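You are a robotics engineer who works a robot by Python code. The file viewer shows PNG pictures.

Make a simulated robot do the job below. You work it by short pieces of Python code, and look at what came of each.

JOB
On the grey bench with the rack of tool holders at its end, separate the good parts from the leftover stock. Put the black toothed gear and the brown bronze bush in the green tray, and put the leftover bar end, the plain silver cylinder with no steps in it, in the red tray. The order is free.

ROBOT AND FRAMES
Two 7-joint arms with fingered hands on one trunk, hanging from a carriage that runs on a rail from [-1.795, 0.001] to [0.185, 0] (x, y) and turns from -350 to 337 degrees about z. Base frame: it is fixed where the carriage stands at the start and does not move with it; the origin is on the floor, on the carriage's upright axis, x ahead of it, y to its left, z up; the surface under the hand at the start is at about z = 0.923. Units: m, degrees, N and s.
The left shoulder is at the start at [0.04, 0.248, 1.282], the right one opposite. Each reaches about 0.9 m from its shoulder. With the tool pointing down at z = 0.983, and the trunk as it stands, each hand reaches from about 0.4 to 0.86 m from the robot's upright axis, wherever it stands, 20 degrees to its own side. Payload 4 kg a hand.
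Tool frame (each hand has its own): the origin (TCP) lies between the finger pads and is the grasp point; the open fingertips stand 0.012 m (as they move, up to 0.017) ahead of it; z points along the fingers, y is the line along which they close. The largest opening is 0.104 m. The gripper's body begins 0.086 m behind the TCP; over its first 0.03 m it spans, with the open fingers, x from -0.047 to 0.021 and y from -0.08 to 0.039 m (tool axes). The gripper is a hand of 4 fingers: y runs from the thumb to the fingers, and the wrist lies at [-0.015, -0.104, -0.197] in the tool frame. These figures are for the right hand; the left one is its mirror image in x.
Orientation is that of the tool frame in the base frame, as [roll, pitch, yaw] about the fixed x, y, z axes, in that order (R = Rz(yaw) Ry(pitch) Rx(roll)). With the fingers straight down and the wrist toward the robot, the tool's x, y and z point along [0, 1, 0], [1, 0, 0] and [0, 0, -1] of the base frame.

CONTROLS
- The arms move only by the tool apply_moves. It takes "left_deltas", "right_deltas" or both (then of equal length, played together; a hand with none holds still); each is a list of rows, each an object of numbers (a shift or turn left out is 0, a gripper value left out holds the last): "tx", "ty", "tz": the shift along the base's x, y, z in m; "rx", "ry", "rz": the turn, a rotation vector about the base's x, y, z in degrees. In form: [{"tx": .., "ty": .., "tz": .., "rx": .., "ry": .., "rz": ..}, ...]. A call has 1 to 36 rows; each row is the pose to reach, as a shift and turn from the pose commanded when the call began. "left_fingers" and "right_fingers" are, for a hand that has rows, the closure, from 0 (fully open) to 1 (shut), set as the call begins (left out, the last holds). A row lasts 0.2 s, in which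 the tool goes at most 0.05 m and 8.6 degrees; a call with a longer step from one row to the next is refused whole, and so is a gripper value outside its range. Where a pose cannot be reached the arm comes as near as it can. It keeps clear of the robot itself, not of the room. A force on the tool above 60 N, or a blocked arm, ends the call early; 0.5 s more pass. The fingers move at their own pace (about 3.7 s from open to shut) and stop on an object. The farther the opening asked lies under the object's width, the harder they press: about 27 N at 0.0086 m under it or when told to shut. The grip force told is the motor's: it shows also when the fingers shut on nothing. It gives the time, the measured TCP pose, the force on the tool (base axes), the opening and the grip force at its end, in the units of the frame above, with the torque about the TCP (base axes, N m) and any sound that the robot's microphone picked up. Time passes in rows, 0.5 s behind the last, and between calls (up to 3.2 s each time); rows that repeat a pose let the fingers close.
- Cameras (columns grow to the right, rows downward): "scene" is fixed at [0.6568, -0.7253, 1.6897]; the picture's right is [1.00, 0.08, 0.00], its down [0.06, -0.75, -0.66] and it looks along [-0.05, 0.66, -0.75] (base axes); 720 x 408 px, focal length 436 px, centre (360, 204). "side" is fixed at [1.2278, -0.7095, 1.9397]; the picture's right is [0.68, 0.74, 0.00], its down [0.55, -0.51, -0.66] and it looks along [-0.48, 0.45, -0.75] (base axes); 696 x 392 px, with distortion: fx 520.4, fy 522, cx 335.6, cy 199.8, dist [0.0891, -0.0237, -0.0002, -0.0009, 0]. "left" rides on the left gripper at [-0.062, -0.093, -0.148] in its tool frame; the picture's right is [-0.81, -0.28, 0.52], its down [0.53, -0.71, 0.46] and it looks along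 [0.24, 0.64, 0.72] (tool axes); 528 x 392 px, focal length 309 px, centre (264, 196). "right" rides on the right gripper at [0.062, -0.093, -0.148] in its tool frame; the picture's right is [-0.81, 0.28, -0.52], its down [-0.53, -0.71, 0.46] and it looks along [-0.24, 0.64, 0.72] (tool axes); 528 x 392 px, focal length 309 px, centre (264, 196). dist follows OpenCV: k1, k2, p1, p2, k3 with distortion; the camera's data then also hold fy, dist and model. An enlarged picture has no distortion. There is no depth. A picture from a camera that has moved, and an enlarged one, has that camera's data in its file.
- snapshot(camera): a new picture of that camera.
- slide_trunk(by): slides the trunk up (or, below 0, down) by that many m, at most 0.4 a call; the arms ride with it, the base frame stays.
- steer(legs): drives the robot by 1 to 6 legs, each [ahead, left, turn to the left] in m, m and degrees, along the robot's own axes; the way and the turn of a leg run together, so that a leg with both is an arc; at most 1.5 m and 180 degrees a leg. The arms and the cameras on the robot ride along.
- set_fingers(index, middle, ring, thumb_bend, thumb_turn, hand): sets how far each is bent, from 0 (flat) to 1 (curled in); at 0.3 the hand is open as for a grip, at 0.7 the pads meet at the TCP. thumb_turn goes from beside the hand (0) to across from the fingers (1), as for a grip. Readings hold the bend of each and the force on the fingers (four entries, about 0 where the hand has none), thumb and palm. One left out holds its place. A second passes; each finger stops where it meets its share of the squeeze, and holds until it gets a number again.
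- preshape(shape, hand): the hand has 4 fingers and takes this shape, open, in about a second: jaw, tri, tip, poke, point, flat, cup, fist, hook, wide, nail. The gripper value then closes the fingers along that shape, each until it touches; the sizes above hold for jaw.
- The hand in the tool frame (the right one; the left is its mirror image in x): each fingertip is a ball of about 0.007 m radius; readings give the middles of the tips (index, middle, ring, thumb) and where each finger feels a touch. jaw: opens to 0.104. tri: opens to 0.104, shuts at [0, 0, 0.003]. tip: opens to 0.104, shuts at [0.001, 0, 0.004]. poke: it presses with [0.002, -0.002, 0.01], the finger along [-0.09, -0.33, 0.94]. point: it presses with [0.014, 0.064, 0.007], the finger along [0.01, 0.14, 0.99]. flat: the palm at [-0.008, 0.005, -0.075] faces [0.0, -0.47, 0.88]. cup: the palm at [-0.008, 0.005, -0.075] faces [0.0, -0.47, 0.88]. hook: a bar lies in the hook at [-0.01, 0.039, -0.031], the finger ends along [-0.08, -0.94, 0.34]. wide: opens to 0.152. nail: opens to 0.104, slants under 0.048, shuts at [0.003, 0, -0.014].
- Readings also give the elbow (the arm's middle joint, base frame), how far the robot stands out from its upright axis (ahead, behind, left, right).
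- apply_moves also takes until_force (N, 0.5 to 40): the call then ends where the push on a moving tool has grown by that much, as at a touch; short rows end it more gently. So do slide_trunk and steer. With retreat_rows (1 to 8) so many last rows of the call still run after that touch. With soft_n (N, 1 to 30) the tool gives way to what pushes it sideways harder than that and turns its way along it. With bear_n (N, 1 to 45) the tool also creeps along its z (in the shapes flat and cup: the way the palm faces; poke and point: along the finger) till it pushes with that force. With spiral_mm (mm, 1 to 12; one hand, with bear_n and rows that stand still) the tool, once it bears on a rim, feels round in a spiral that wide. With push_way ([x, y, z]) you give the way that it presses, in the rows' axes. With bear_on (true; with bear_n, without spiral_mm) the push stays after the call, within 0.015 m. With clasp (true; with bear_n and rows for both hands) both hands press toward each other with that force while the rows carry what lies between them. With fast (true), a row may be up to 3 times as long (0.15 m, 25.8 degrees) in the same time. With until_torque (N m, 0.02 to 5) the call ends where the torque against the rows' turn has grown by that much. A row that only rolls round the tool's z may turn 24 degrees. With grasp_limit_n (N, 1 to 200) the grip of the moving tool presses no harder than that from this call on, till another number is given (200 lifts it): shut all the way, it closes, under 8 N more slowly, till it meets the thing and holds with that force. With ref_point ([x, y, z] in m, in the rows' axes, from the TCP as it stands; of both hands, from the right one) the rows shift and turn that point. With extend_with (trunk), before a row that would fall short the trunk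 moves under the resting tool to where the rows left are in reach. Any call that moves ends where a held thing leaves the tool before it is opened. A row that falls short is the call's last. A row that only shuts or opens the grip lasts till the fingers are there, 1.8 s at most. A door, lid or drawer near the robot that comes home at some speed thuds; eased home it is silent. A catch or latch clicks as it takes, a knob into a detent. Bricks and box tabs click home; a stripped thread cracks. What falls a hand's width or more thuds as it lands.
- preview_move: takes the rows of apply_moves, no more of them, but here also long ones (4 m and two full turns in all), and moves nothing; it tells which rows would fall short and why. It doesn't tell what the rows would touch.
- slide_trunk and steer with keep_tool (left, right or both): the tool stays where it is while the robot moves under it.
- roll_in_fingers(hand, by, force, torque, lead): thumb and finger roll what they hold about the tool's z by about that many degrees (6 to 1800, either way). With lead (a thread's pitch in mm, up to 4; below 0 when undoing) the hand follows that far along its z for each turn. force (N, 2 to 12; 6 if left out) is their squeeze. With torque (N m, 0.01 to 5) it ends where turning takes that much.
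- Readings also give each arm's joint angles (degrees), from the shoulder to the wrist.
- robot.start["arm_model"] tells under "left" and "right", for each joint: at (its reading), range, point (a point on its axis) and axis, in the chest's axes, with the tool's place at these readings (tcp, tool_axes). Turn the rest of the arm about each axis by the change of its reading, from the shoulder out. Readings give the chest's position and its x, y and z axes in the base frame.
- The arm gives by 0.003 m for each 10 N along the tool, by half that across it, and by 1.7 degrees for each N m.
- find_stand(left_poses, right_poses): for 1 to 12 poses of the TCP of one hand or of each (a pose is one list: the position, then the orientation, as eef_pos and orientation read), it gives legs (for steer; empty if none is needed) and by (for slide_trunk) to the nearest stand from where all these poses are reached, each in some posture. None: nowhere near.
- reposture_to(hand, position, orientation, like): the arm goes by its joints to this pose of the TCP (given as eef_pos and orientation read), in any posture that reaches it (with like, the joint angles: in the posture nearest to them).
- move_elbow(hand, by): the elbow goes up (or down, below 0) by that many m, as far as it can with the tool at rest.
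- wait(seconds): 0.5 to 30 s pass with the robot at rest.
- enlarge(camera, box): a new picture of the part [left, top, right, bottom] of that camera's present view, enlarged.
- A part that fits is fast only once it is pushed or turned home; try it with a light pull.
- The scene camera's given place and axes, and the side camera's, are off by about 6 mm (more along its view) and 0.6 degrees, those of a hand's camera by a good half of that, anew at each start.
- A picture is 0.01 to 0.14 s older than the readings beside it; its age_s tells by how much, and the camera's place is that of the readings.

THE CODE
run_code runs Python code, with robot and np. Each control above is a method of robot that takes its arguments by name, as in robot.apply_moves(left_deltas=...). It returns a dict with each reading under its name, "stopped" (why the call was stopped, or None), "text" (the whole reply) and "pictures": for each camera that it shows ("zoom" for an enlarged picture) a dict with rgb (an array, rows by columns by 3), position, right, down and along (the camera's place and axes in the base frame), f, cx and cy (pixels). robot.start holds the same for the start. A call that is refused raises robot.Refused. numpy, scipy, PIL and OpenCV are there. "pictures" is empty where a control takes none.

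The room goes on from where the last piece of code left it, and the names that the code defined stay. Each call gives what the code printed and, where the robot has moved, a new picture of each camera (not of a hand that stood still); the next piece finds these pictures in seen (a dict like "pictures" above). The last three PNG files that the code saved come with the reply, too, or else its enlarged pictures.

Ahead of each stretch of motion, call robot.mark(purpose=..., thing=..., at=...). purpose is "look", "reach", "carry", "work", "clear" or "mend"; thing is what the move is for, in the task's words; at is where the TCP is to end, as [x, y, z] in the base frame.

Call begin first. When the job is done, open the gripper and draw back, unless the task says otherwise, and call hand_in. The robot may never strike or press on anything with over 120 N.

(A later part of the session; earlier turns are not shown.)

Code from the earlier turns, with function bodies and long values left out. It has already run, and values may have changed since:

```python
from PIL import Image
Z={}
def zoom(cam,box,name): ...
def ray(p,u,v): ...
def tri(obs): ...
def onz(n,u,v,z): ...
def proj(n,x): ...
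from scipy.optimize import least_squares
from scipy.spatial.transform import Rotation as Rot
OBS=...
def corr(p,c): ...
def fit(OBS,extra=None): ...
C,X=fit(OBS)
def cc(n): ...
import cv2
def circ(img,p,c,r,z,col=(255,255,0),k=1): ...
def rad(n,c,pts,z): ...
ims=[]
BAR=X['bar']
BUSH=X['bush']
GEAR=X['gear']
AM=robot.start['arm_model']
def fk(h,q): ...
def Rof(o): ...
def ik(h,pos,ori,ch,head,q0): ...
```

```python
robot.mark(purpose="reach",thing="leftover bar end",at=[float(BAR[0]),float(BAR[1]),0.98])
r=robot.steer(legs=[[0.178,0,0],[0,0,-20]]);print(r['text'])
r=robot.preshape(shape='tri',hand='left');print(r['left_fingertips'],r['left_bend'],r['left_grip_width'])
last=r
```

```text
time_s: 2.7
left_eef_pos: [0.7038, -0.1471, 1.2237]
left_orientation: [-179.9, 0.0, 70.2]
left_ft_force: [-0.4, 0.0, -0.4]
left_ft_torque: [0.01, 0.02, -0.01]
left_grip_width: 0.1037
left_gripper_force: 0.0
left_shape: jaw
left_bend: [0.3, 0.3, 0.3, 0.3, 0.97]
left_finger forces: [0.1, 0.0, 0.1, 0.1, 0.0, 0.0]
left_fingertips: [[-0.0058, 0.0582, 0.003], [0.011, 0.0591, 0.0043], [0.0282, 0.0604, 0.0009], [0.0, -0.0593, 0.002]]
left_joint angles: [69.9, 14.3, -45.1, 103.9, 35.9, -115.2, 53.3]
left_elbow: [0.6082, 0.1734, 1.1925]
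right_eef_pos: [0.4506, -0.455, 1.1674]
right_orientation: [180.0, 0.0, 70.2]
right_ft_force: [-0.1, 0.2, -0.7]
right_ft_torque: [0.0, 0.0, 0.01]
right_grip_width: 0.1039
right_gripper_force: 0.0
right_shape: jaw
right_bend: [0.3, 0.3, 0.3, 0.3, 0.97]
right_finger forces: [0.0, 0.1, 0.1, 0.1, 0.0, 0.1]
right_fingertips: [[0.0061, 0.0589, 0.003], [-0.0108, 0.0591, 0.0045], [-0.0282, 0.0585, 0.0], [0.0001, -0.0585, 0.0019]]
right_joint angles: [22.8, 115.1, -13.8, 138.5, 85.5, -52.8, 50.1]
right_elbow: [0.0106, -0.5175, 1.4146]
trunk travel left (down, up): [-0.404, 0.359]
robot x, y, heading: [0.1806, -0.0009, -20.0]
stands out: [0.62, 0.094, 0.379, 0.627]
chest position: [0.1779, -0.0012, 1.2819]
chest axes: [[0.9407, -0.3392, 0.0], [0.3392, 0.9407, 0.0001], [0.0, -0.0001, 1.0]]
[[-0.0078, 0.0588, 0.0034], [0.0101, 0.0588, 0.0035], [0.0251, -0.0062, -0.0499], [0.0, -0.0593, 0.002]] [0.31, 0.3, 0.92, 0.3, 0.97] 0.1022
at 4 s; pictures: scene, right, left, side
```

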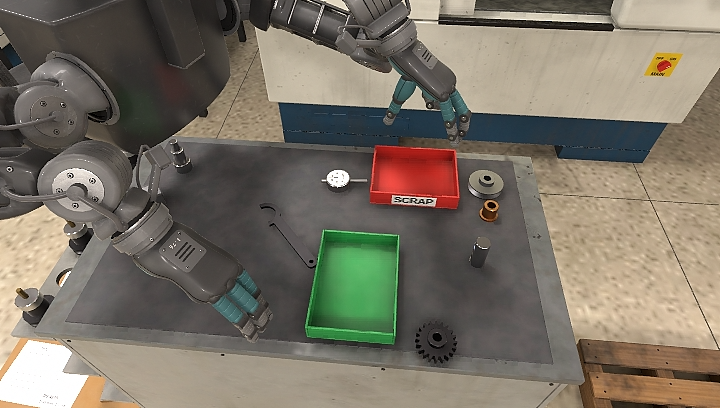

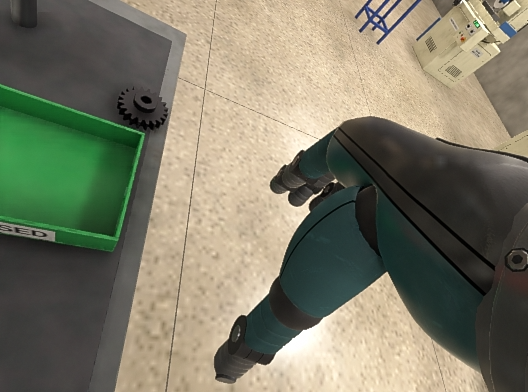

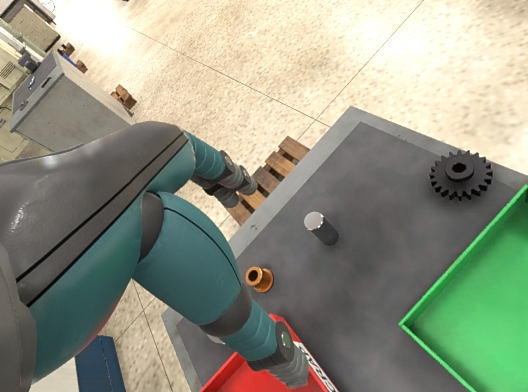

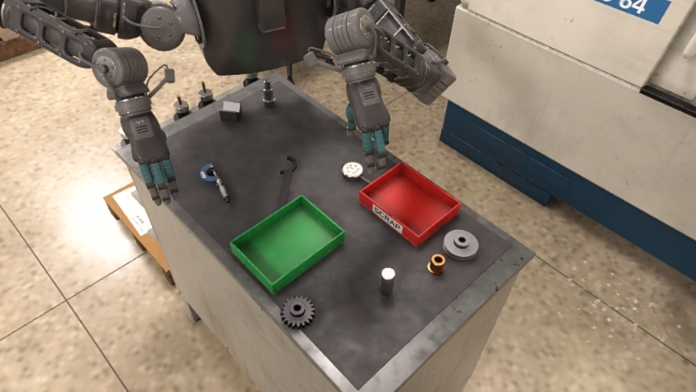

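```python
zoom('left',[230,200,360,300],'l4')
zoom('left',[390,135,528,335],'l5')
zoom('right',[90,75,190,150],'r6')
for n in ['l4','l5','r6']:
    print(n,{k:proj(cc(n),X[k]).round(1).tolist() for k in ['bar','bush','gear','g2','g3']})
```

```text
l4 (392, 528, 3) {'position': array([ 0.5951, -0.1737,  1.3716]), 'right': array([-0.5334, -0.6701, -0.5161]), 'down': array([-0.491 ,  0.7422, -0.4561]), 'along': array([ 0.6887,  0.0102, -0.7249]), 'f': 1210.2, 'cx': 142.5, 'cy': -15.7, 'age_s': 0.034}
l5 (392, 528, 3) {'position': array([ 0.5951, -0.1737,  1.3716]), 'right': array([-0.5334, -0.6701, -0.5161]), 'down': array([-0.491 ,  0.7422, -0.4561]), 'along': array([ 0.6887,  0.0102, -0.7249]), 'f': 605.1, 'cx': 10.6, 'cy': 119.6, 'age_s': 0.034}
r6 (392, 528, 3) {'position': array([ 0.3854, -0.3655,  1.316 ]), 'right': array([-0.0152, -0.8552,  0.5181]), 'down': array([-0.8521, -0.26  , -0.4542]), 'along': array([ 0.5231, -0.4484, -0.7247]), 'f': 1613.6, 'cx': 912.1, 'cy': 632.4, 'age_s': 0.034}
l4 {'bar': [340.1, 81.9], 'bush': [103.2, 297.9], 'gear': [911.7, -125.0], 'g2': [675.9, 488.9], 'g3': [1176.7, -57.6]}
l5 {'bar': [109.4, 168.4], 'bush': [-9.1, 276.4], 'gear': [395.2, 64.9], 'g2': [277.3, 371.9], 'g3': [527.7, 98.6]}
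r6 {'bar': [-358.9, -523.6], 'bush': [-939.3, -772.0], 'gear': [291.6, 127.2], 'g2': [-832.2, -73.9], 'g3': [281.1, 306.1]}
at 4 s; pictures: l4.png, l5.png, r6.png
```

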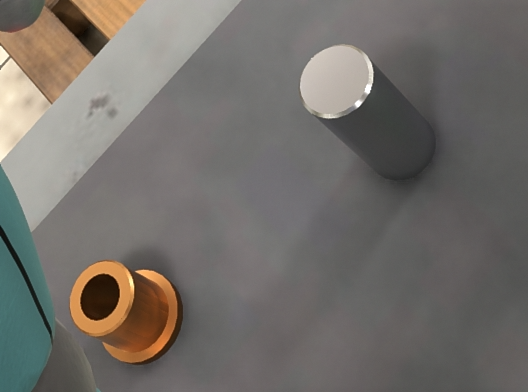

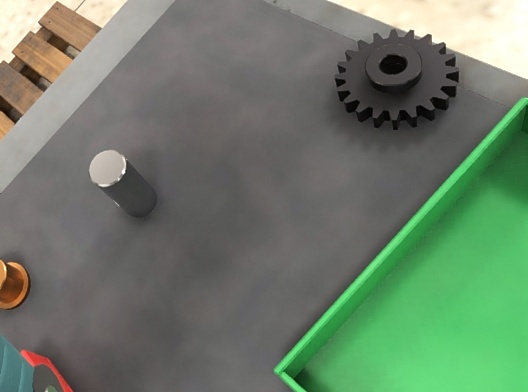

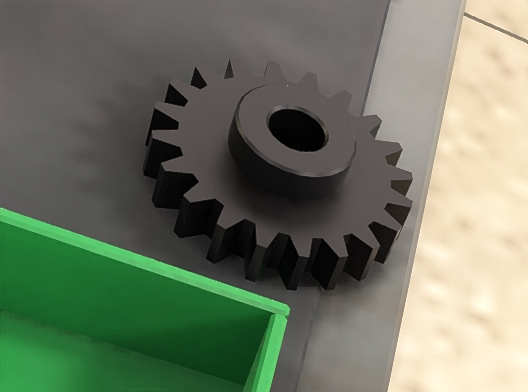

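```python
OBS['bar']+=[('l4',336,80)];OBS['bush']+=[('l4',100,297)];OBS['gear']+=[('l5',393,64),('r6',297,129)]
OBS['g2']+=[('l5',275,371)];OBS['g3']+=[('r6',289,307)]
C,X=fit(OBS);BAR=X['bar'];BUSH=X['bush'];GEAR=X['gear'];print(BAR,BUSH,GEAR)
from scipy.interpolate import BSpline
def path(h,ctrl,yaw,step=0.035,n=None,hold=0,p0=None):
    """smooth spline from the present pose, steered by control points, ending at the last"""
    p0=np.array(last[h+'_eef_pos']) if p0 is None else np.array(p0);R0=Rof(last[h+'_orientation'])
    P=np.array([p0]+[np.array(c,float) for c in ctrl]);k=min(2,len(P)-1)
    t=np.r_[np.zeros(k),np.linspace(0,1,len(P)-k+1),np.ones(k)]
    S=BSpline(t,P,k)(np.linspace(0,1,400));s=np.r_[0,np.cumsum(np.linalg.norm(np.diff(S,axis=0),axis=1))]
    rv=np.zeros(3) if yaw is None else np.degrees(Rot.from_matrix(Rof([180,0,yaw])@R0.T).as_rotvec())
    if n is None: n=int(max(3,np.ceil(1.4*s[-1]/step),np.ceil(1.4*np.linalg.norm(rv)/7)))
    rows=[]
    for i in range(1,n+1):
        u=i/n;e=0.75*(3*u*u-2*u**3)+0.25*u
        d=np.array([np.interp(e*s[-1],s,S[:,j]) for j in range(3)])-p0
        rows.append(dict(zip(['tx','ty','tz','rx','ry','rz'],map(float,np.r_[d,rv*e]))))
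    return rows+[rows[-1]]*hold
def show(r,h):
    print('stopped',r['stopped'],'t',r['time_s'])
    for k in ['eef_pos','orientation','ft_force','ft_torque','grip_width','gripper_force','finger forces','fingertips','joint angles','elbow']: print('  ',k,r[h+'_'+k])
    for l in r['text'].split('\n'):
        if not l.startswith(('left_','right_','time_s','trunk','robot x','stands','chest axes')) or (l.startswith(h) and ('touch' in l or 'mean' in l)): print('  *',l)
def go(h,rows,f=None,**kw):
    global last
    a={h+'_deltas':rows}
    if f is not None:a[h+'_fingers']=f
    last=robot.apply_moves(**a,**kw);show(last,h);return last
rows=path('left',[[BAR[0],BAR[1],1.15],[BAR[0],BAR[1],1.03]],62,step=.04)
print(robot.preview_move(left_deltas=rows)['text'])
```

```text
cost 25.398085620055785 161
[ 0.84912914 -0.19575796  0.99173633] [ 0.88639871 -0.06512978  0.95779498] [ 0.76002752 -0.38111003  0.94965235]
every row is in reach
left fingertips at the last pose, as now bent (base frame): [[0.897, -0.23, 1.027], [0.906, -0.216, 1.026], [0.856, -0.171, 1.08], [0.797, -0.168, 1.028]]
at 4 s; pictures: scene, side
```

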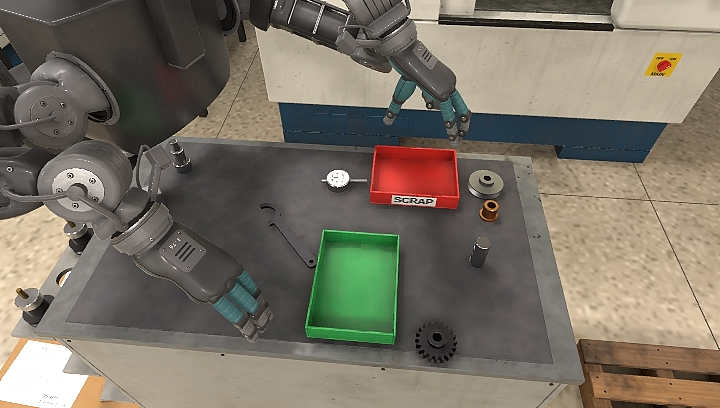

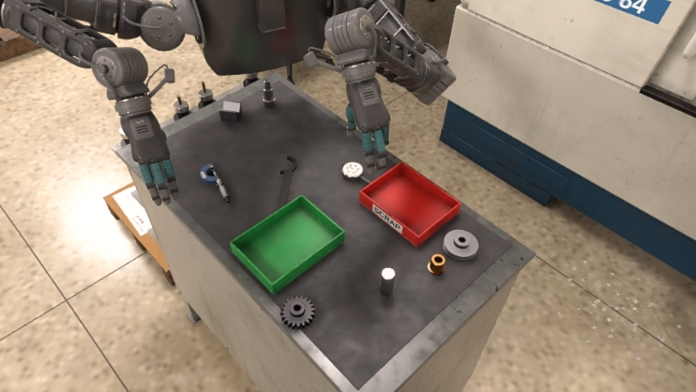

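```python
robot.mark(purpose="reach",thing="leftover bar end",at=[float(BAR[0]),float(BAR[1]),0.98])
r=go('left',rows,0.42)
Z['l6']=r['pictures']['left'];p=cc('l6');im=cv2.resize(p['rgb'],None,fx=2,fy=2,interpolation=cv2.INTER_CUBIC)
circ(im,p,BAR,.015,BAR[2],k=2);circ(im,p,BAR,.015,.923,k=2)
Image.fromarray(im).save('ov.png')
```

```text
stopped None t 6.0
   eef_pos [0.8482, -0.1972, 1.0298]
   orientation [180.0, 0.2, 62.1]
   ft_force [0.5, 0.1, 0.6]
   ft_torque [-0.03, 0.0, -0.01]
   grip_width 0.0599
   gripper_force 0.1
   finger forces [0.1, 0.0, 0.1, 0.0, 0.1, 0.0]
   fingertips [[-0.0091, 0.0369, 0.004], [0.0097, 0.0374, 0.0038], [0.0253, -0.0073, -0.0554], [0.0003, -0.0385, 0.0035]]
   joint angles [62.2, 12.7, -53.6, 71.2, 32.0, -75.5, 36.1]
   elbow [0.5903, 0.1617, 1.1478]
  * left joints allow a turn about the tool's z of: [70.0, -70.0]
  * chest position: [0.1783, -0.0002, 1.2829]
Traceback (most recent call last):
  File "code14", line 4, in <module>
    Z['l6']=r['pictures']['left'];p=cc('l6');im=cv2.resize(p['rgb'],None,fx=2,fy=2,interpolation=cv2.INTER_CUBIC)
            ~~~~~~~~~~~~~^^^^^^^^
KeyError: 'left'
at 6 s; pictures: scene, left, side
```

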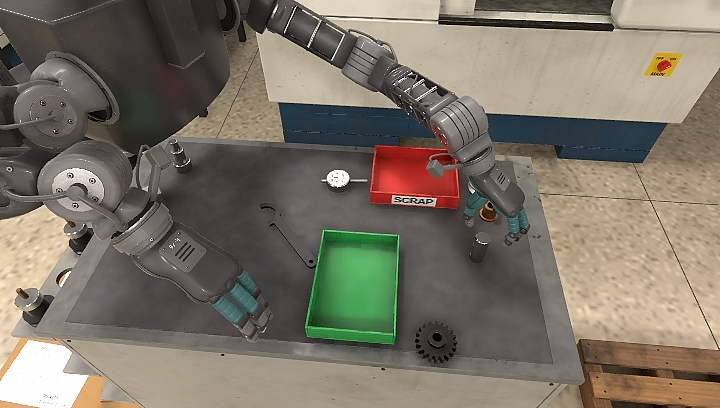

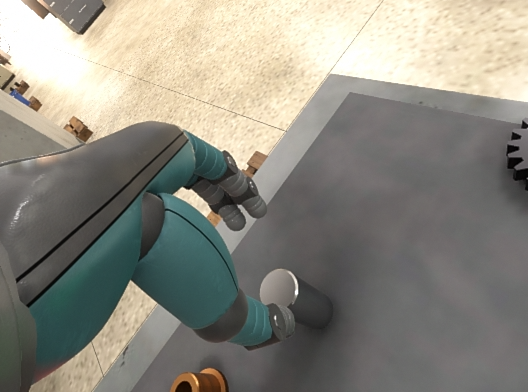

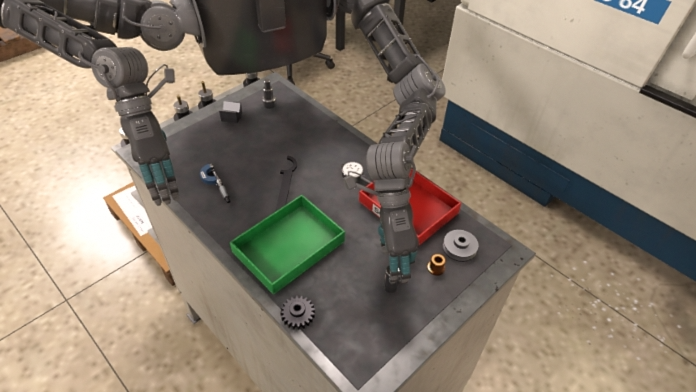

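```python
def tips(r,h): return np.array(r[h+'_eef_pos'])+np.array(r[h+'_fingertips'])@Rof(r[h+'_orientation']).T
def drawtips(im,p,h,k=1):
    for t in tips(last,h):
        q=proj(p,t)*k;z=(t-p['position'])@p['along']
        cv2.circle(im,(int(q[0]),int(q[1])),int(k*p['f']*.007/z),(255,0,255),1)
Z['l6']=seen['left'];p=cc('l6');im=cv2.resize(p['rgb'],None,fx=2,fy=2,interpolation=cv2.INTER_CUBIC)
circ(im,p,BAR,.015,BAR[2],k=2);circ(im,p,BAR,.015,.923,k=2);circ(im,p,BUSH,.0155,BUSH[2],k=2);drawtips(im,p,'left',2)
Image.fromarray(im).save('ov.png')
```

```text
at 6 s; pictures: ov.png
```

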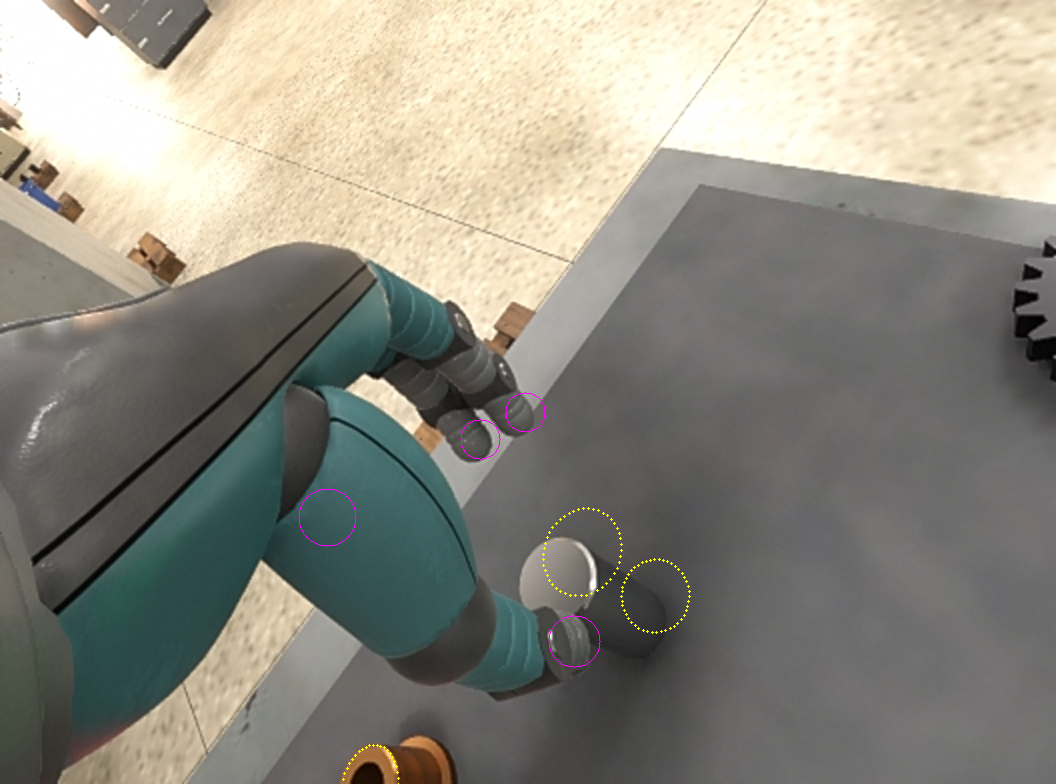

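```python
zoom('scene',[440,155,540,285],'s5')
zoom('side',[360,215,500,305],'d6')
zoom('left',[230,250,360,350],'l7')
for n in ['s5','d6','l7']:
    print(n,{k:proj(cc(n),X[k]).round(1).tolist() for k in ['bar','bush']})
```

```text
s5 (408, 720, 3) {'position': array([ 0.6568, -0.7253,  1.6897]), 'right': array([0.9967, 0.0818, 0.    ]), 'down': array([ 0.0613, -0.7468, -0.6622]), 'along': array([-0.0542,  0.66  , -0.7493]), 'f': 1369.3, 'cx': -48.0, 'cy': 153.8, 'age_s': 0.029}
d6 (390, 696, 3) {'position': array([ 1.2278, -0.7095,  1.9397]), 'right': array([0.6779, 0.7351, 0.    ]), 'down': array([ 0.5544, -0.5112, -0.6568]), 'along': array([-0.4828,  0.4452, -0.7541]), 'f': 2266.0, 'cx': -60.2, 'cy': -65.5, 'age_s': 0.022}
l7 (392, 528, 3) {'position': array([ 0.7383, -0.2067,  1.1784]), 'right': array([-0.6235, -0.5876, -0.5156]), 'down': array([-0.3815,  0.8044, -0.4554]), 'along': array([ 0.6824, -0.0873, -0.7257]), 'f': 1210.2, 'cx': 142.5, 'cy': -211.7, 'age_s': 0.025}
s5 {'bar': [339.2, 274.1], 'bush': [365.1, 157.2]}
d6 {'bar': [168.2, 253.3], 'bush': [384.0, 192.6]}
l7 {'bar': [246.7, 98.7], 'bush': [-169.6, 565.3]}
at 6 s; pictures: s5.png, d6.png, l7.png
```

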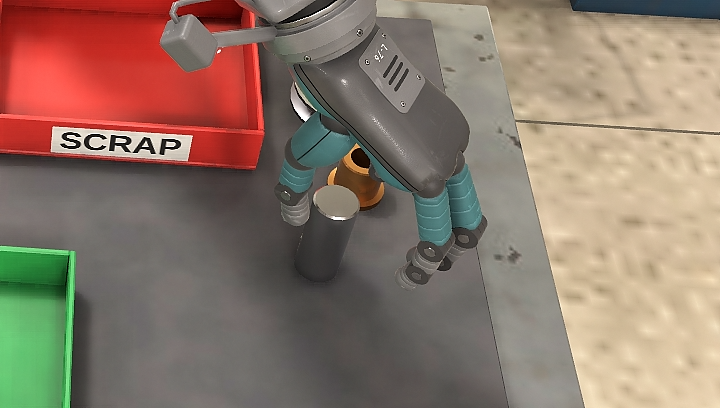

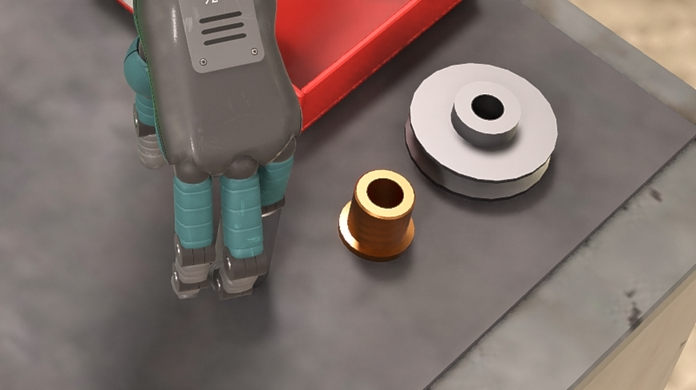

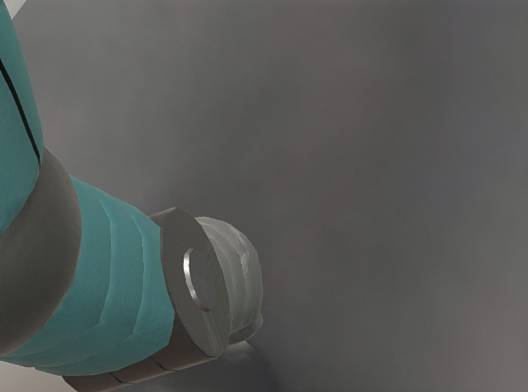

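```python
print(onz(cc('s5'),336,202,BAR[2]))
zoom('scene',[455,200,510,255],'s6')
zoom('side',[385,240,440,290],'d7')
r=robot.snapshot(camera='left');Z['l8']=r['pictures']['left'];print(r['text'])
B2=onz(cc('s5'),336,202,BAR[2])
for n in ['s6','d7','l8']:
    p=cc(n);im=p['rgb'].copy()
    for z in (.923,BAR[2]): circ(im,p,B2,.015,z)
    drawtips(im,p,'left')
    Image.fromarray(im).save(n+'.png')
```

```text
[ 0.8526 -0.1369  0.9917]
s6 (408, 720, 3) {'position': array([ 0.6568, -0.7253,  1.6897]), 'right': array([0.9967, 0.0818, 0.    ]), 'down': array([ 0.0613, -0.7468, -0.6622]), 'along': array([-0.0542,  0.66  , -0.7493]), 'f': 3236.6, 'cx': -548.7, 'cy': 29.7, 'age_s': 0.029}
d7 (390, 696, 3) {'position': array([ 1.2278, -0.7095,  1.9397]), 'right': array([0.6779, 0.7351, 0.    ]), 'down': array([ 0.5544, -0.5112, -0.6568]), 'along': array([-0.4828,  0.4452, -0.7541]), 'f': 4082.5, 'cx': -253.4, 'cy': -313.6, 'age_s': 0.022}
taken
at 6 s; pictures: s6.png, d7.png, l8.png
```

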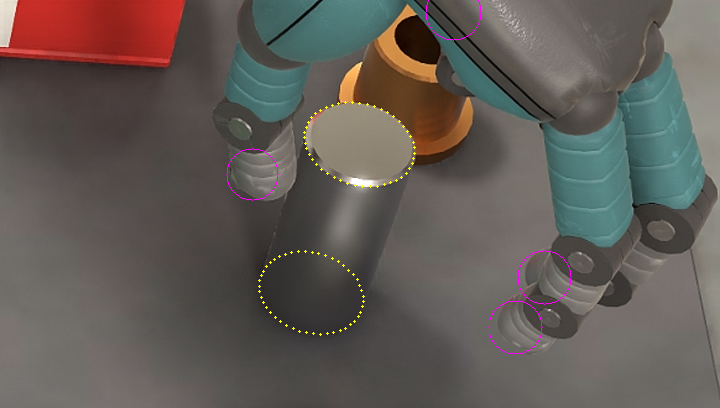

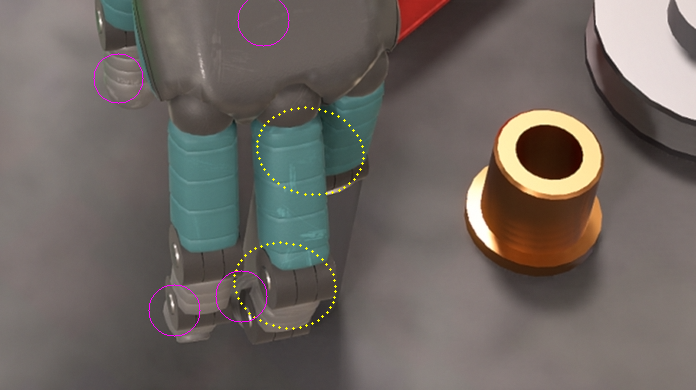

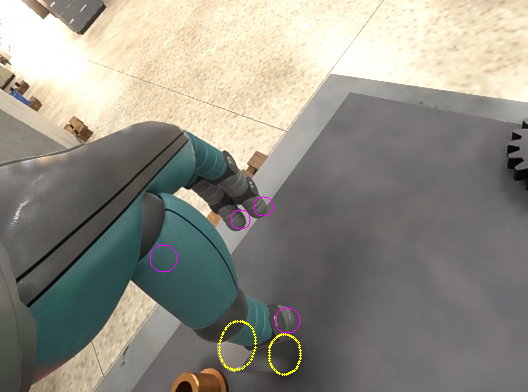

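```python
BAR=B2.copy()
robot.mark(purpose="reach",thing="leftover bar end",at=[float(BAR[0]),float(BAR[1]),0.977])
rows=path('left',[[BAR[0],BAR[1],1.032],[BAR[0],BAR[1],1.01],[BAR[0],BAR[1],.977]],62,step=.022)
r=go('left',rows)
def over(h,items,name='ov'):
    n=h[0]+'x';Z[n]=robot.snapshot(camera=h)['pictures'][h];p=cc(n);im=cv2.resize(p['rgb'],None,fx=2,fy=2,interpolation=cv2.INTER_CUBIC)
    for c,rr,z in items: circ(im,p,c,rr,z,k=2)
    drawtips(im,p,h,2);Image.fromarray(im).save(name+'.png')
over('left',[(BAR,.015,BAR[2]),(BAR,.015,.923)])
zoom('scene',[440,185,540,265],'s7');
```

```text
stopped None t 8.0
   eef_pos [0.8534, -0.1352, 0.9762]
   orientation [-179.9, -0.2, 61.7]
   ft_force [1.0, 0.2, 0.1]
   ft_torque [0.03, 0.03, 0.0]
   grip_width 0.0599
   gripper_force 0.0
   finger forces [0.1, 0.1, 0.0, 0.0, 0.0, 0.0]
   fingertips [[-0.0091, 0.0369, 0.004], [0.0097, 0.0374, 0.0038], [0.0253, -0.0073, -0.0554], [0.0003, -0.0385, 0.0035]]
   joint angles [54.4, 21.2, -52.2, 78.2, 31.9, -71.5, 34.1]
   elbow [0.5798, 0.2182, 1.1137]
  * left joints allow a turn about the tool's z of: [80.0, -90.0]
  * chest position: [0.1784, -0.0001, 1.2829]
s7 (408, 720, 3) {'position': array([ 0.6568, -0.7253,  1.6897]), 'right': array([0.9967, 0.0818, 0.    ]), 'down': array([ 0.0613, -0.7468, -0.6622]), 'along': array([-0.0542,  0.66  , -0.7493]), 'f': 2225.1, 'cx': -303.0, 'cy': 96.9, 'age_s': 0.02}
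at 8 s; pictures: scene, left, side, ov.png, s7.png
```

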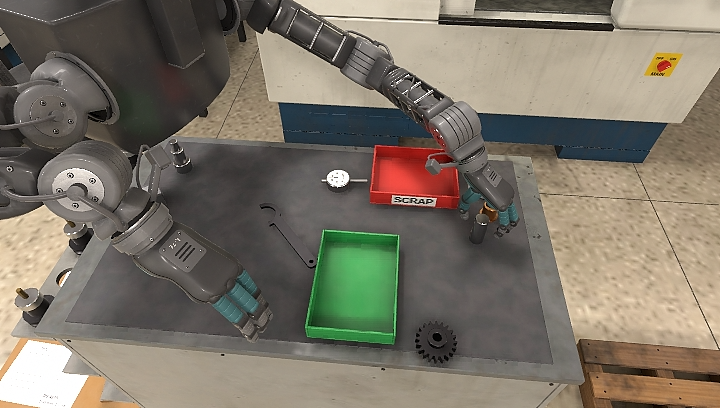

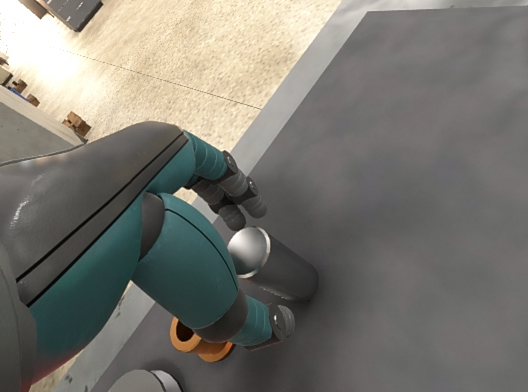

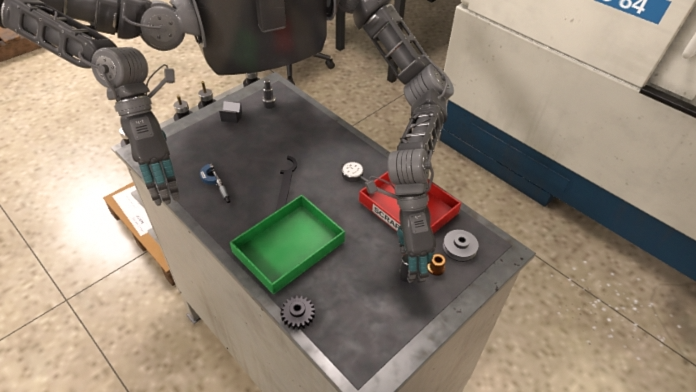

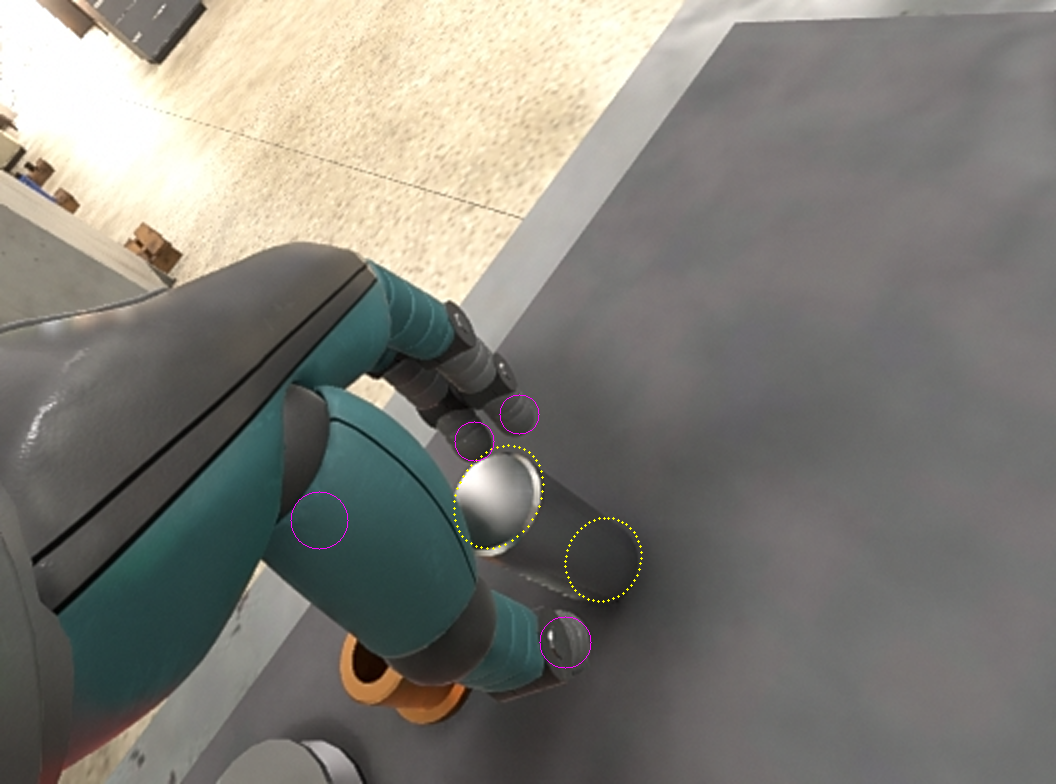

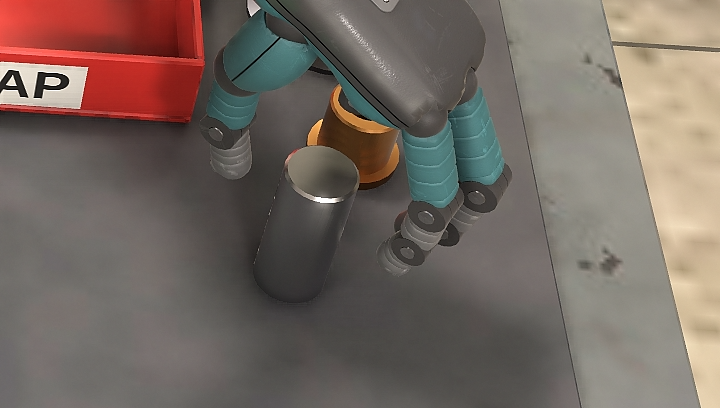

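```python
r=go('left',[{'tz':0.0}],1.0)
zoom('scene',[440,185,540,265],'s7');
```

```text
stopped None t 10.3
   eef_pos [0.8537, -0.1347, 0.9764]
   orientation [180.0, -0.2, 61.7]
   ft_force [0.3, 0.9, 0.6]
   ft_torque [-0.02, -0.04, 0.02]
   grip_width 0.0184
   gripper_force 18.9
   finger forces [10.6, 7.9, 0.0, 0.1, 17.8, 0.0]
   fingertips [[-0.0101, 0.0165, 0.0039], [0.0078, 0.0152, 0.0041], [0.025, -0.0073, -0.06], [0.0001, -0.0196, 0.0024]]
   joint angles [54.4, 21.2, -52.2, 78.3, 31.8, -71.5, 34.1]
   elbow [0.5807, 0.2202, 1.118]
  * left_mean force: [0.39, -0.06, 0.22]
  * left_touch: [[-0.009, 0.0126, 0.0046], [0.0063, 0.0112, 0.0043], -, [-0.0011, -0.017, 0.0033]]
  * left joints allow a turn about the tool's z of: [80.0, -90.0]
  * chest position: [0.1785, -0.0001, 1.2829]
s7 (408, 720, 3) {'position': array([ 0.6568, -0.7253,  1.6897]), 'right': array([0.9967, 0.0818, 0.    ]), 'down': array([ 0.0613, -0.7468, -0.6622]), 'along': array([-0.0542,  0.66  , -0.7493]), 'f': 2225.1, 'cx': -303.0, 'cy': 96.9, 'age_s': 0.046}
at 10 s; pictures: scene, left, side, s7.png
```

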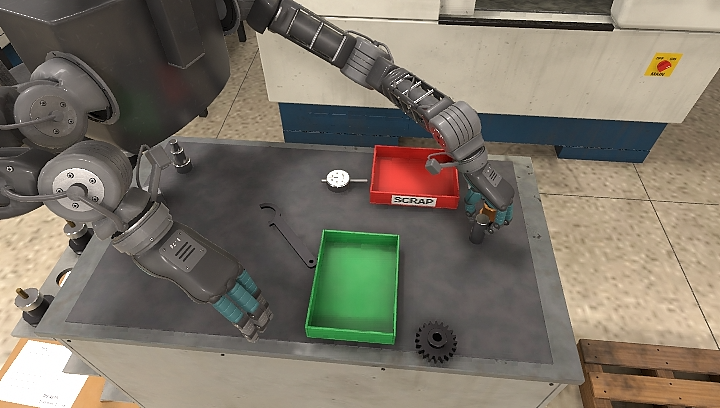

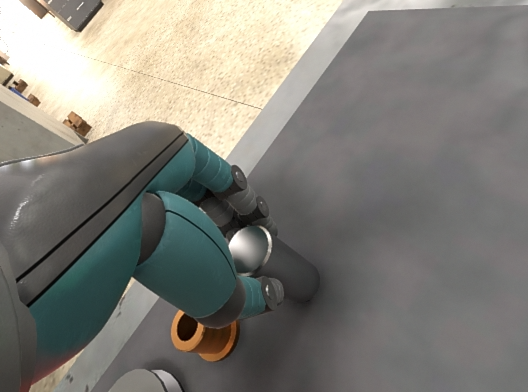

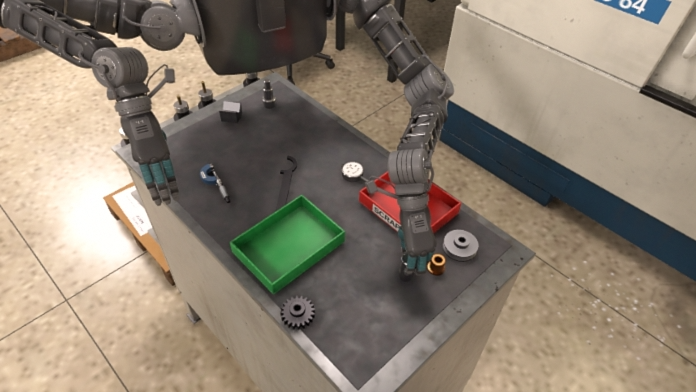

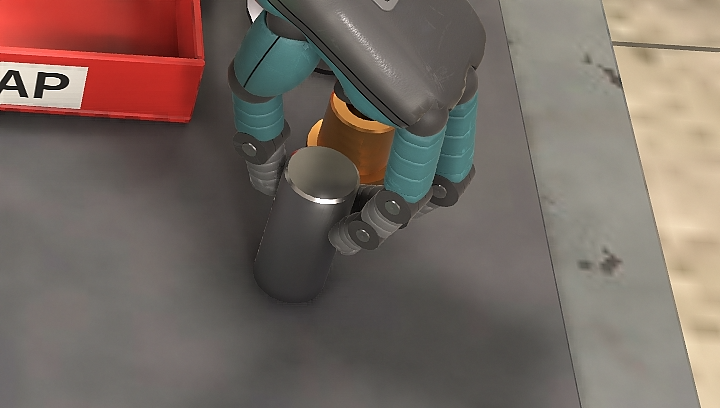

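```python
p0=np.array(last['left_eef_pos']);T=[.73,.027]
rows=path('left',[[p0[0],p0[1],1.06],[T[0],T[1],1.06],[T[0],T[1],.992]],62,step=.028)
for w in rows: print((p0+[w['tx'],w['ty'],w['tz']-.0534]).round(3),end=' ')
pv=robot.preview_move(left_deltas=rows)['text'];print(pv)
if 'every row is in reach' in pv:
    robot.mark(purpose="carry",thing="leftover bar end",at=[T[0],T[1],0.98])
    r=go('left',rows)
    zoom('side',[350,150,480,250],'d8');zoom('scene',[360,115,480,215],'s8');
```

```text
[ 0.854 -0.135  0.931] [ 0.853 -0.133  0.943] [ 0.85  -0.13   0.959] [ 0.844 -0.122  0.977] [ 0.833 -0.108  0.992] [ 0.819 -0.089  1.001] [ 0.803 -0.069  1.006] [ 0.787 -0.048  1.007] [ 0.772 -0.027  1.004] [ 0.757 -0.008  0.999] [0.744 0.008 0.988] [0.736 0.019 0.974] [0.732 0.025 0.959] [0.73  0.027 0.946] [0.73  0.027 0.939] every row is in reach
left fingertips at the last pose, as now bent (base frame): [[0.74, 0.009, 0.989], [0.747, 0.026, 0.989], [0.735, 0.051, 1.053], [0.712, 0.035, 0.99]]
stopped None t 13.7
   eef_pos [0.7298, 0.0263, 0.9923]
   orientation [-179.8, -0.1, 62.1]
   ft_force [-1.1, 0.9, -4.4]
   ft_torque [0.02, 0.0, 0.01]
   grip_width 0.0162
   gripper_force 27.6
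   finger forces [15.0, 12.7, 0.0, 0.0, 24.7, 0.0]
   fingertips [[-0.0097, 0.0172, 0.0053], [0.0076, 0.0153, 0.0036], [0.0257, -0.0038, -0.0662], [-0.0021, -0.02, 0.0038]]
   joint angles [34.2, 53.6, -42.6, 122.3, 38.0, -76.6, 44.3]
   elbow [0.5128, 0.406, 1.1211]
  * left_touch: [[-0.0098, 0.0128, 0.005], [0.0039, 0.0112, 0.0062], -, [-0.0032, -0.0157, 0.0031]]
  * left joints allow a turn about the tool's z of: [210.0, -120.0]
  * chest position: [0.1786, 0.0001, 1.2814]
d8 (390, 696, 3) {'position': array([ 1.2278, -0.7095,  1.9397]), 'right': array([0.6779, 0.7351, 0.    ]), 'down': array([ 0.5544, -0.5112, -0.6568]), 'along': array([-0.4828,  0.4452, -0.7541]), 'f': 2036.3, 'cx': 38.9, 'cy': 193.9, 'age_s': 0.027}
s8 (408, 720, 3) {'position': array([ 0.6568, -0.7253,  1.6897]), 'right': array([0.9967, 0.0818, 0.    ]), 'down': array([ 0.0613, -0.7468, -0.6622]), 'along': array([-0.0542,  0.66  , -0.7493]), 'f': 1780.1, 'cx': 115.2, 'cy': 363.1, 'age_s': 0.034}
at 14 s; pictures: scene, left, side, d8.png, s8.png
```

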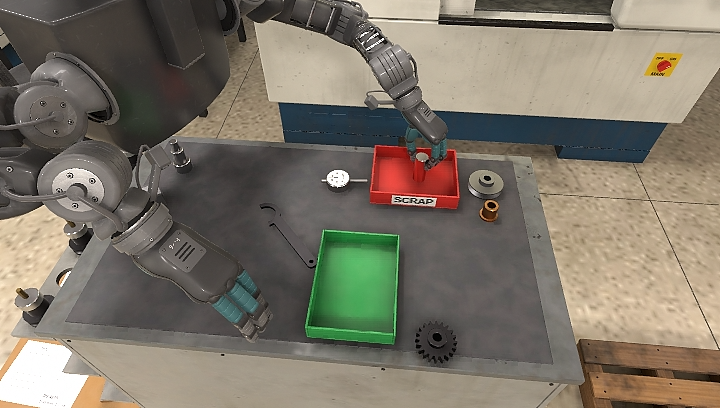

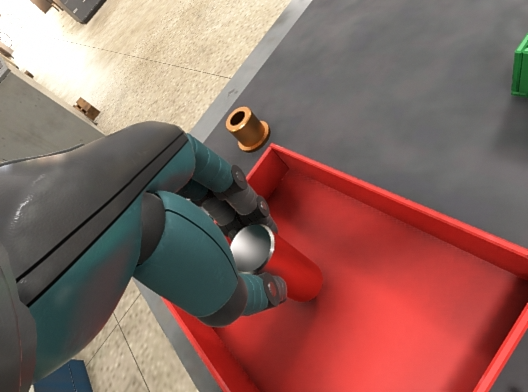

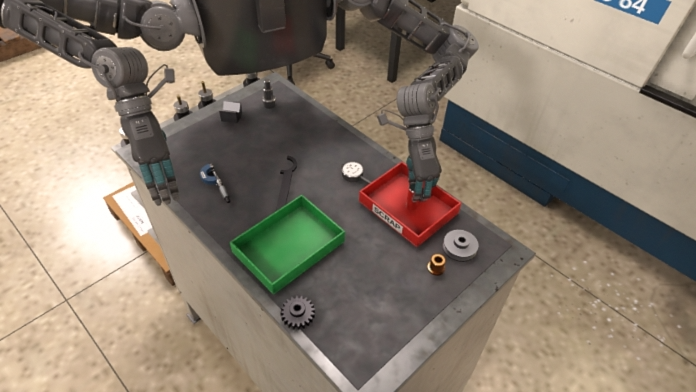

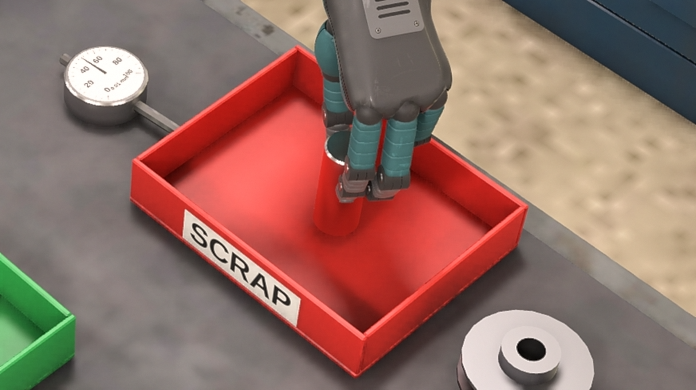

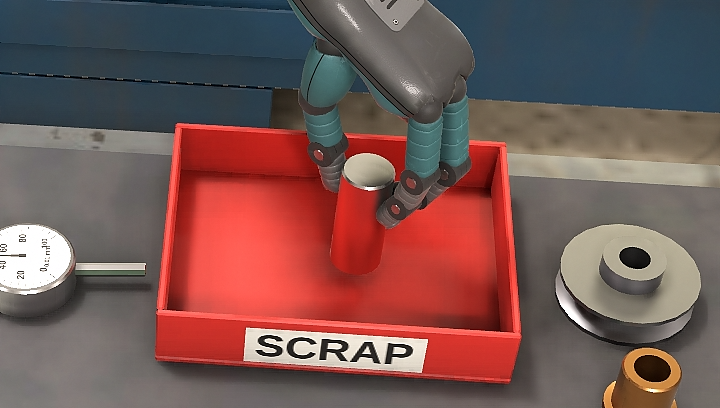

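```python
r=go('left',[{'tz':-z} for z in (.004,.007,.0095,.0115,.0135,.015,.0165,.018)],until_force=4)
```

```text
stopped stopped in row 7 (left hand): the force on the tool changed by as much as was asked; the commanded pose now lies on the row's line, as far along as the tool got t 15.5
   eef_pos [0.7304, 0.0263, 0.9813]
   orientation [-179.8, 0.0, 62.2]
   ft_force [0.2, -0.1, -1.4]
   ft_torque [0.0, -0.01, 0.02]
   grip_width 0.0162
   gripper_force 26.6
   finger forces [14.7, 13.3, 0.1, 0.0, 25.2, 0.0]
   fingertips [[-0.0097, 0.0172, 0.0053], [0.0068, 0.0147, 0.004], [0.0257, -0.0038, -0.0662], [-0.0021, -0.02, 0.0038]]
   joint angles [33.1, 53.5, -43.0, 121.8, 36.8, -75.3, 44.4]
   elbow [0.508, 0.4074, 1.119]
  * left_touch: [[-0.0091, 0.013, 0.0056], [0.0041, 0.0105, 0.0058], -, [-0.003, -0.0158, 0.0034]]
  * left joints allow a turn about the tool's z of: [210.0, -120.0]
  * chest position: [0.1787, 0.0002, 1.2813]
  * stopped in row 7 (left hand): the force on the tool changed by as much as was asked; the commanded pose now lies on the row's line, as far along as the tool got
at 16 s; pictures: scene, left, side
```

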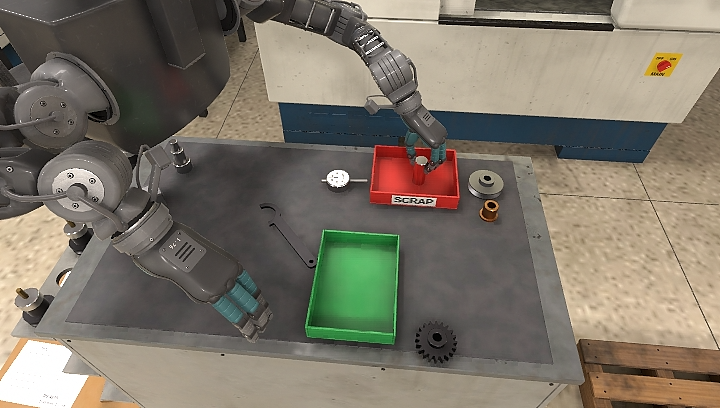

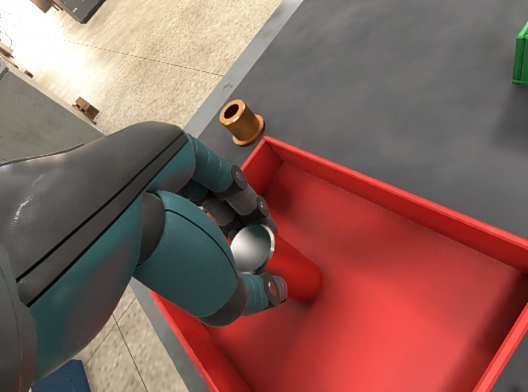

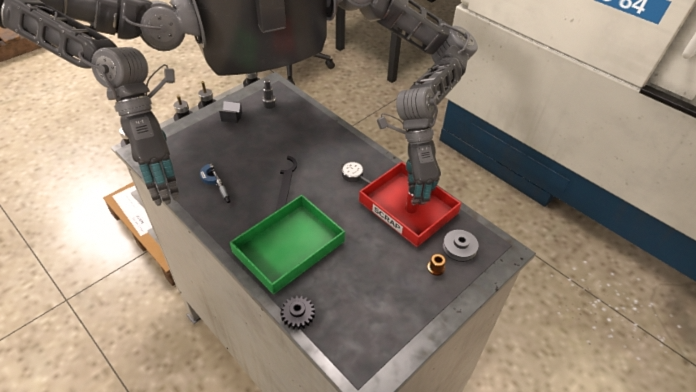

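```python
p0=np.array(last['left_eef_pos'])
robot.mark(purpose="clear",thing="leftover bar end",at=p0.tolist())
r=go('left',[{'tz':0.0}],0.43)
if r['left_grip_width']>0.05:
    p0=np.array(last['left_eef_pos'])
    robot.mark(purpose="reach",thing="brown bronze bush",at=[float(BUSH[0]),float(BUSH[1]),0.948])
    rows=path('left',[[p0[0],p0[1],1.01],[p0[0],p0[1],1.055],[BUSH[0],BUSH[1],1.045],[BUSH[0],BUSH[1],.988]],62,step=.035)
    r=go('left',rows)
    over('left',[(BUSH,.0155,BUSH[2]),(BUSH,.02,.923)])
    zoom('scene',[400,140,540,240],'s9');
```

```text
stopped None t 17.0
   eef_pos [0.7304, 0.0263, 0.9813]
   orientation [-179.8, 0.0, 62.2]
   ft_force [-0.3, -0.3, -0.4]
   ft_torque [-0.06, 0.02, 0.0]
   grip_width 0.0591
   gripper_force 0.1
   finger forces [0.0, 0.1, 0.0, 0.0, 0.0, 0.0]
   fingertips [[-0.0093, 0.0359, 0.0037], [0.0092, 0.0369, 0.0038], [0.0252, -0.0074, -0.0561], [0.0001, -0.0375, 0.0033]]
   joint angles [33.1, 53.5, -43.0, 121.8, 36.8, -75.3, 44.4]
   elbow [0.508, 0.4074, 1.119]
  * left_mean force: [-0.26, 0.16, -0.44]
  * left joints allow a turn about the tool's z of: [210.0, -120.0]
  * chest position: [0.1788, 0.0001, 1.2814]
stopped None t 19.6
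   eef_pos [0.884, -0.0652, 0.9891]
   orientation [179.9, -0.2, 62.1]
   ft_force [-0.6, 1.0, -0.7]
   ft_torque [0.0, -0.01, 0.0]
   grip_width 0.0591
   gripper_force 0.1
   finger forces [0.1, 0.0, 0.0, 0.0, 0.0, 0.0]
   fingertips [[-0.0093, 0.0359, 0.0037], [0.0092, 0.0369, 0.0038], [0.0258, -0.0071, -0.0551], [0.0001, -0.0375, 0.0033]]
   joint angles [53.4, 29.4, -48.4, 80.6, 37.4, -70.1, 28.3]
   elbow [0.5803, 0.2649, 1.124]
  * left joints allow a turn about the tool's z of: [80.0, -100.0]
  * chest position: [0.1787, 0.0, 1.2814]
s9 (408, 720, 3) {'position': array([ 0.6568, -0.7253,  1.6897]), 'right': array([0.9967, 0.0818, 0.    ]), 'down': array([ 0.0613, -0.7468, -0.6622]), 'along': array([-0.0542,  0.66  , -0.7493]), 'f': 1780.1, 'cx': -88.8, 'cy': 261.1, 'age_s': 0.047}
at 20 s; pictures: scene, left, side, ov.png, s9.png
```

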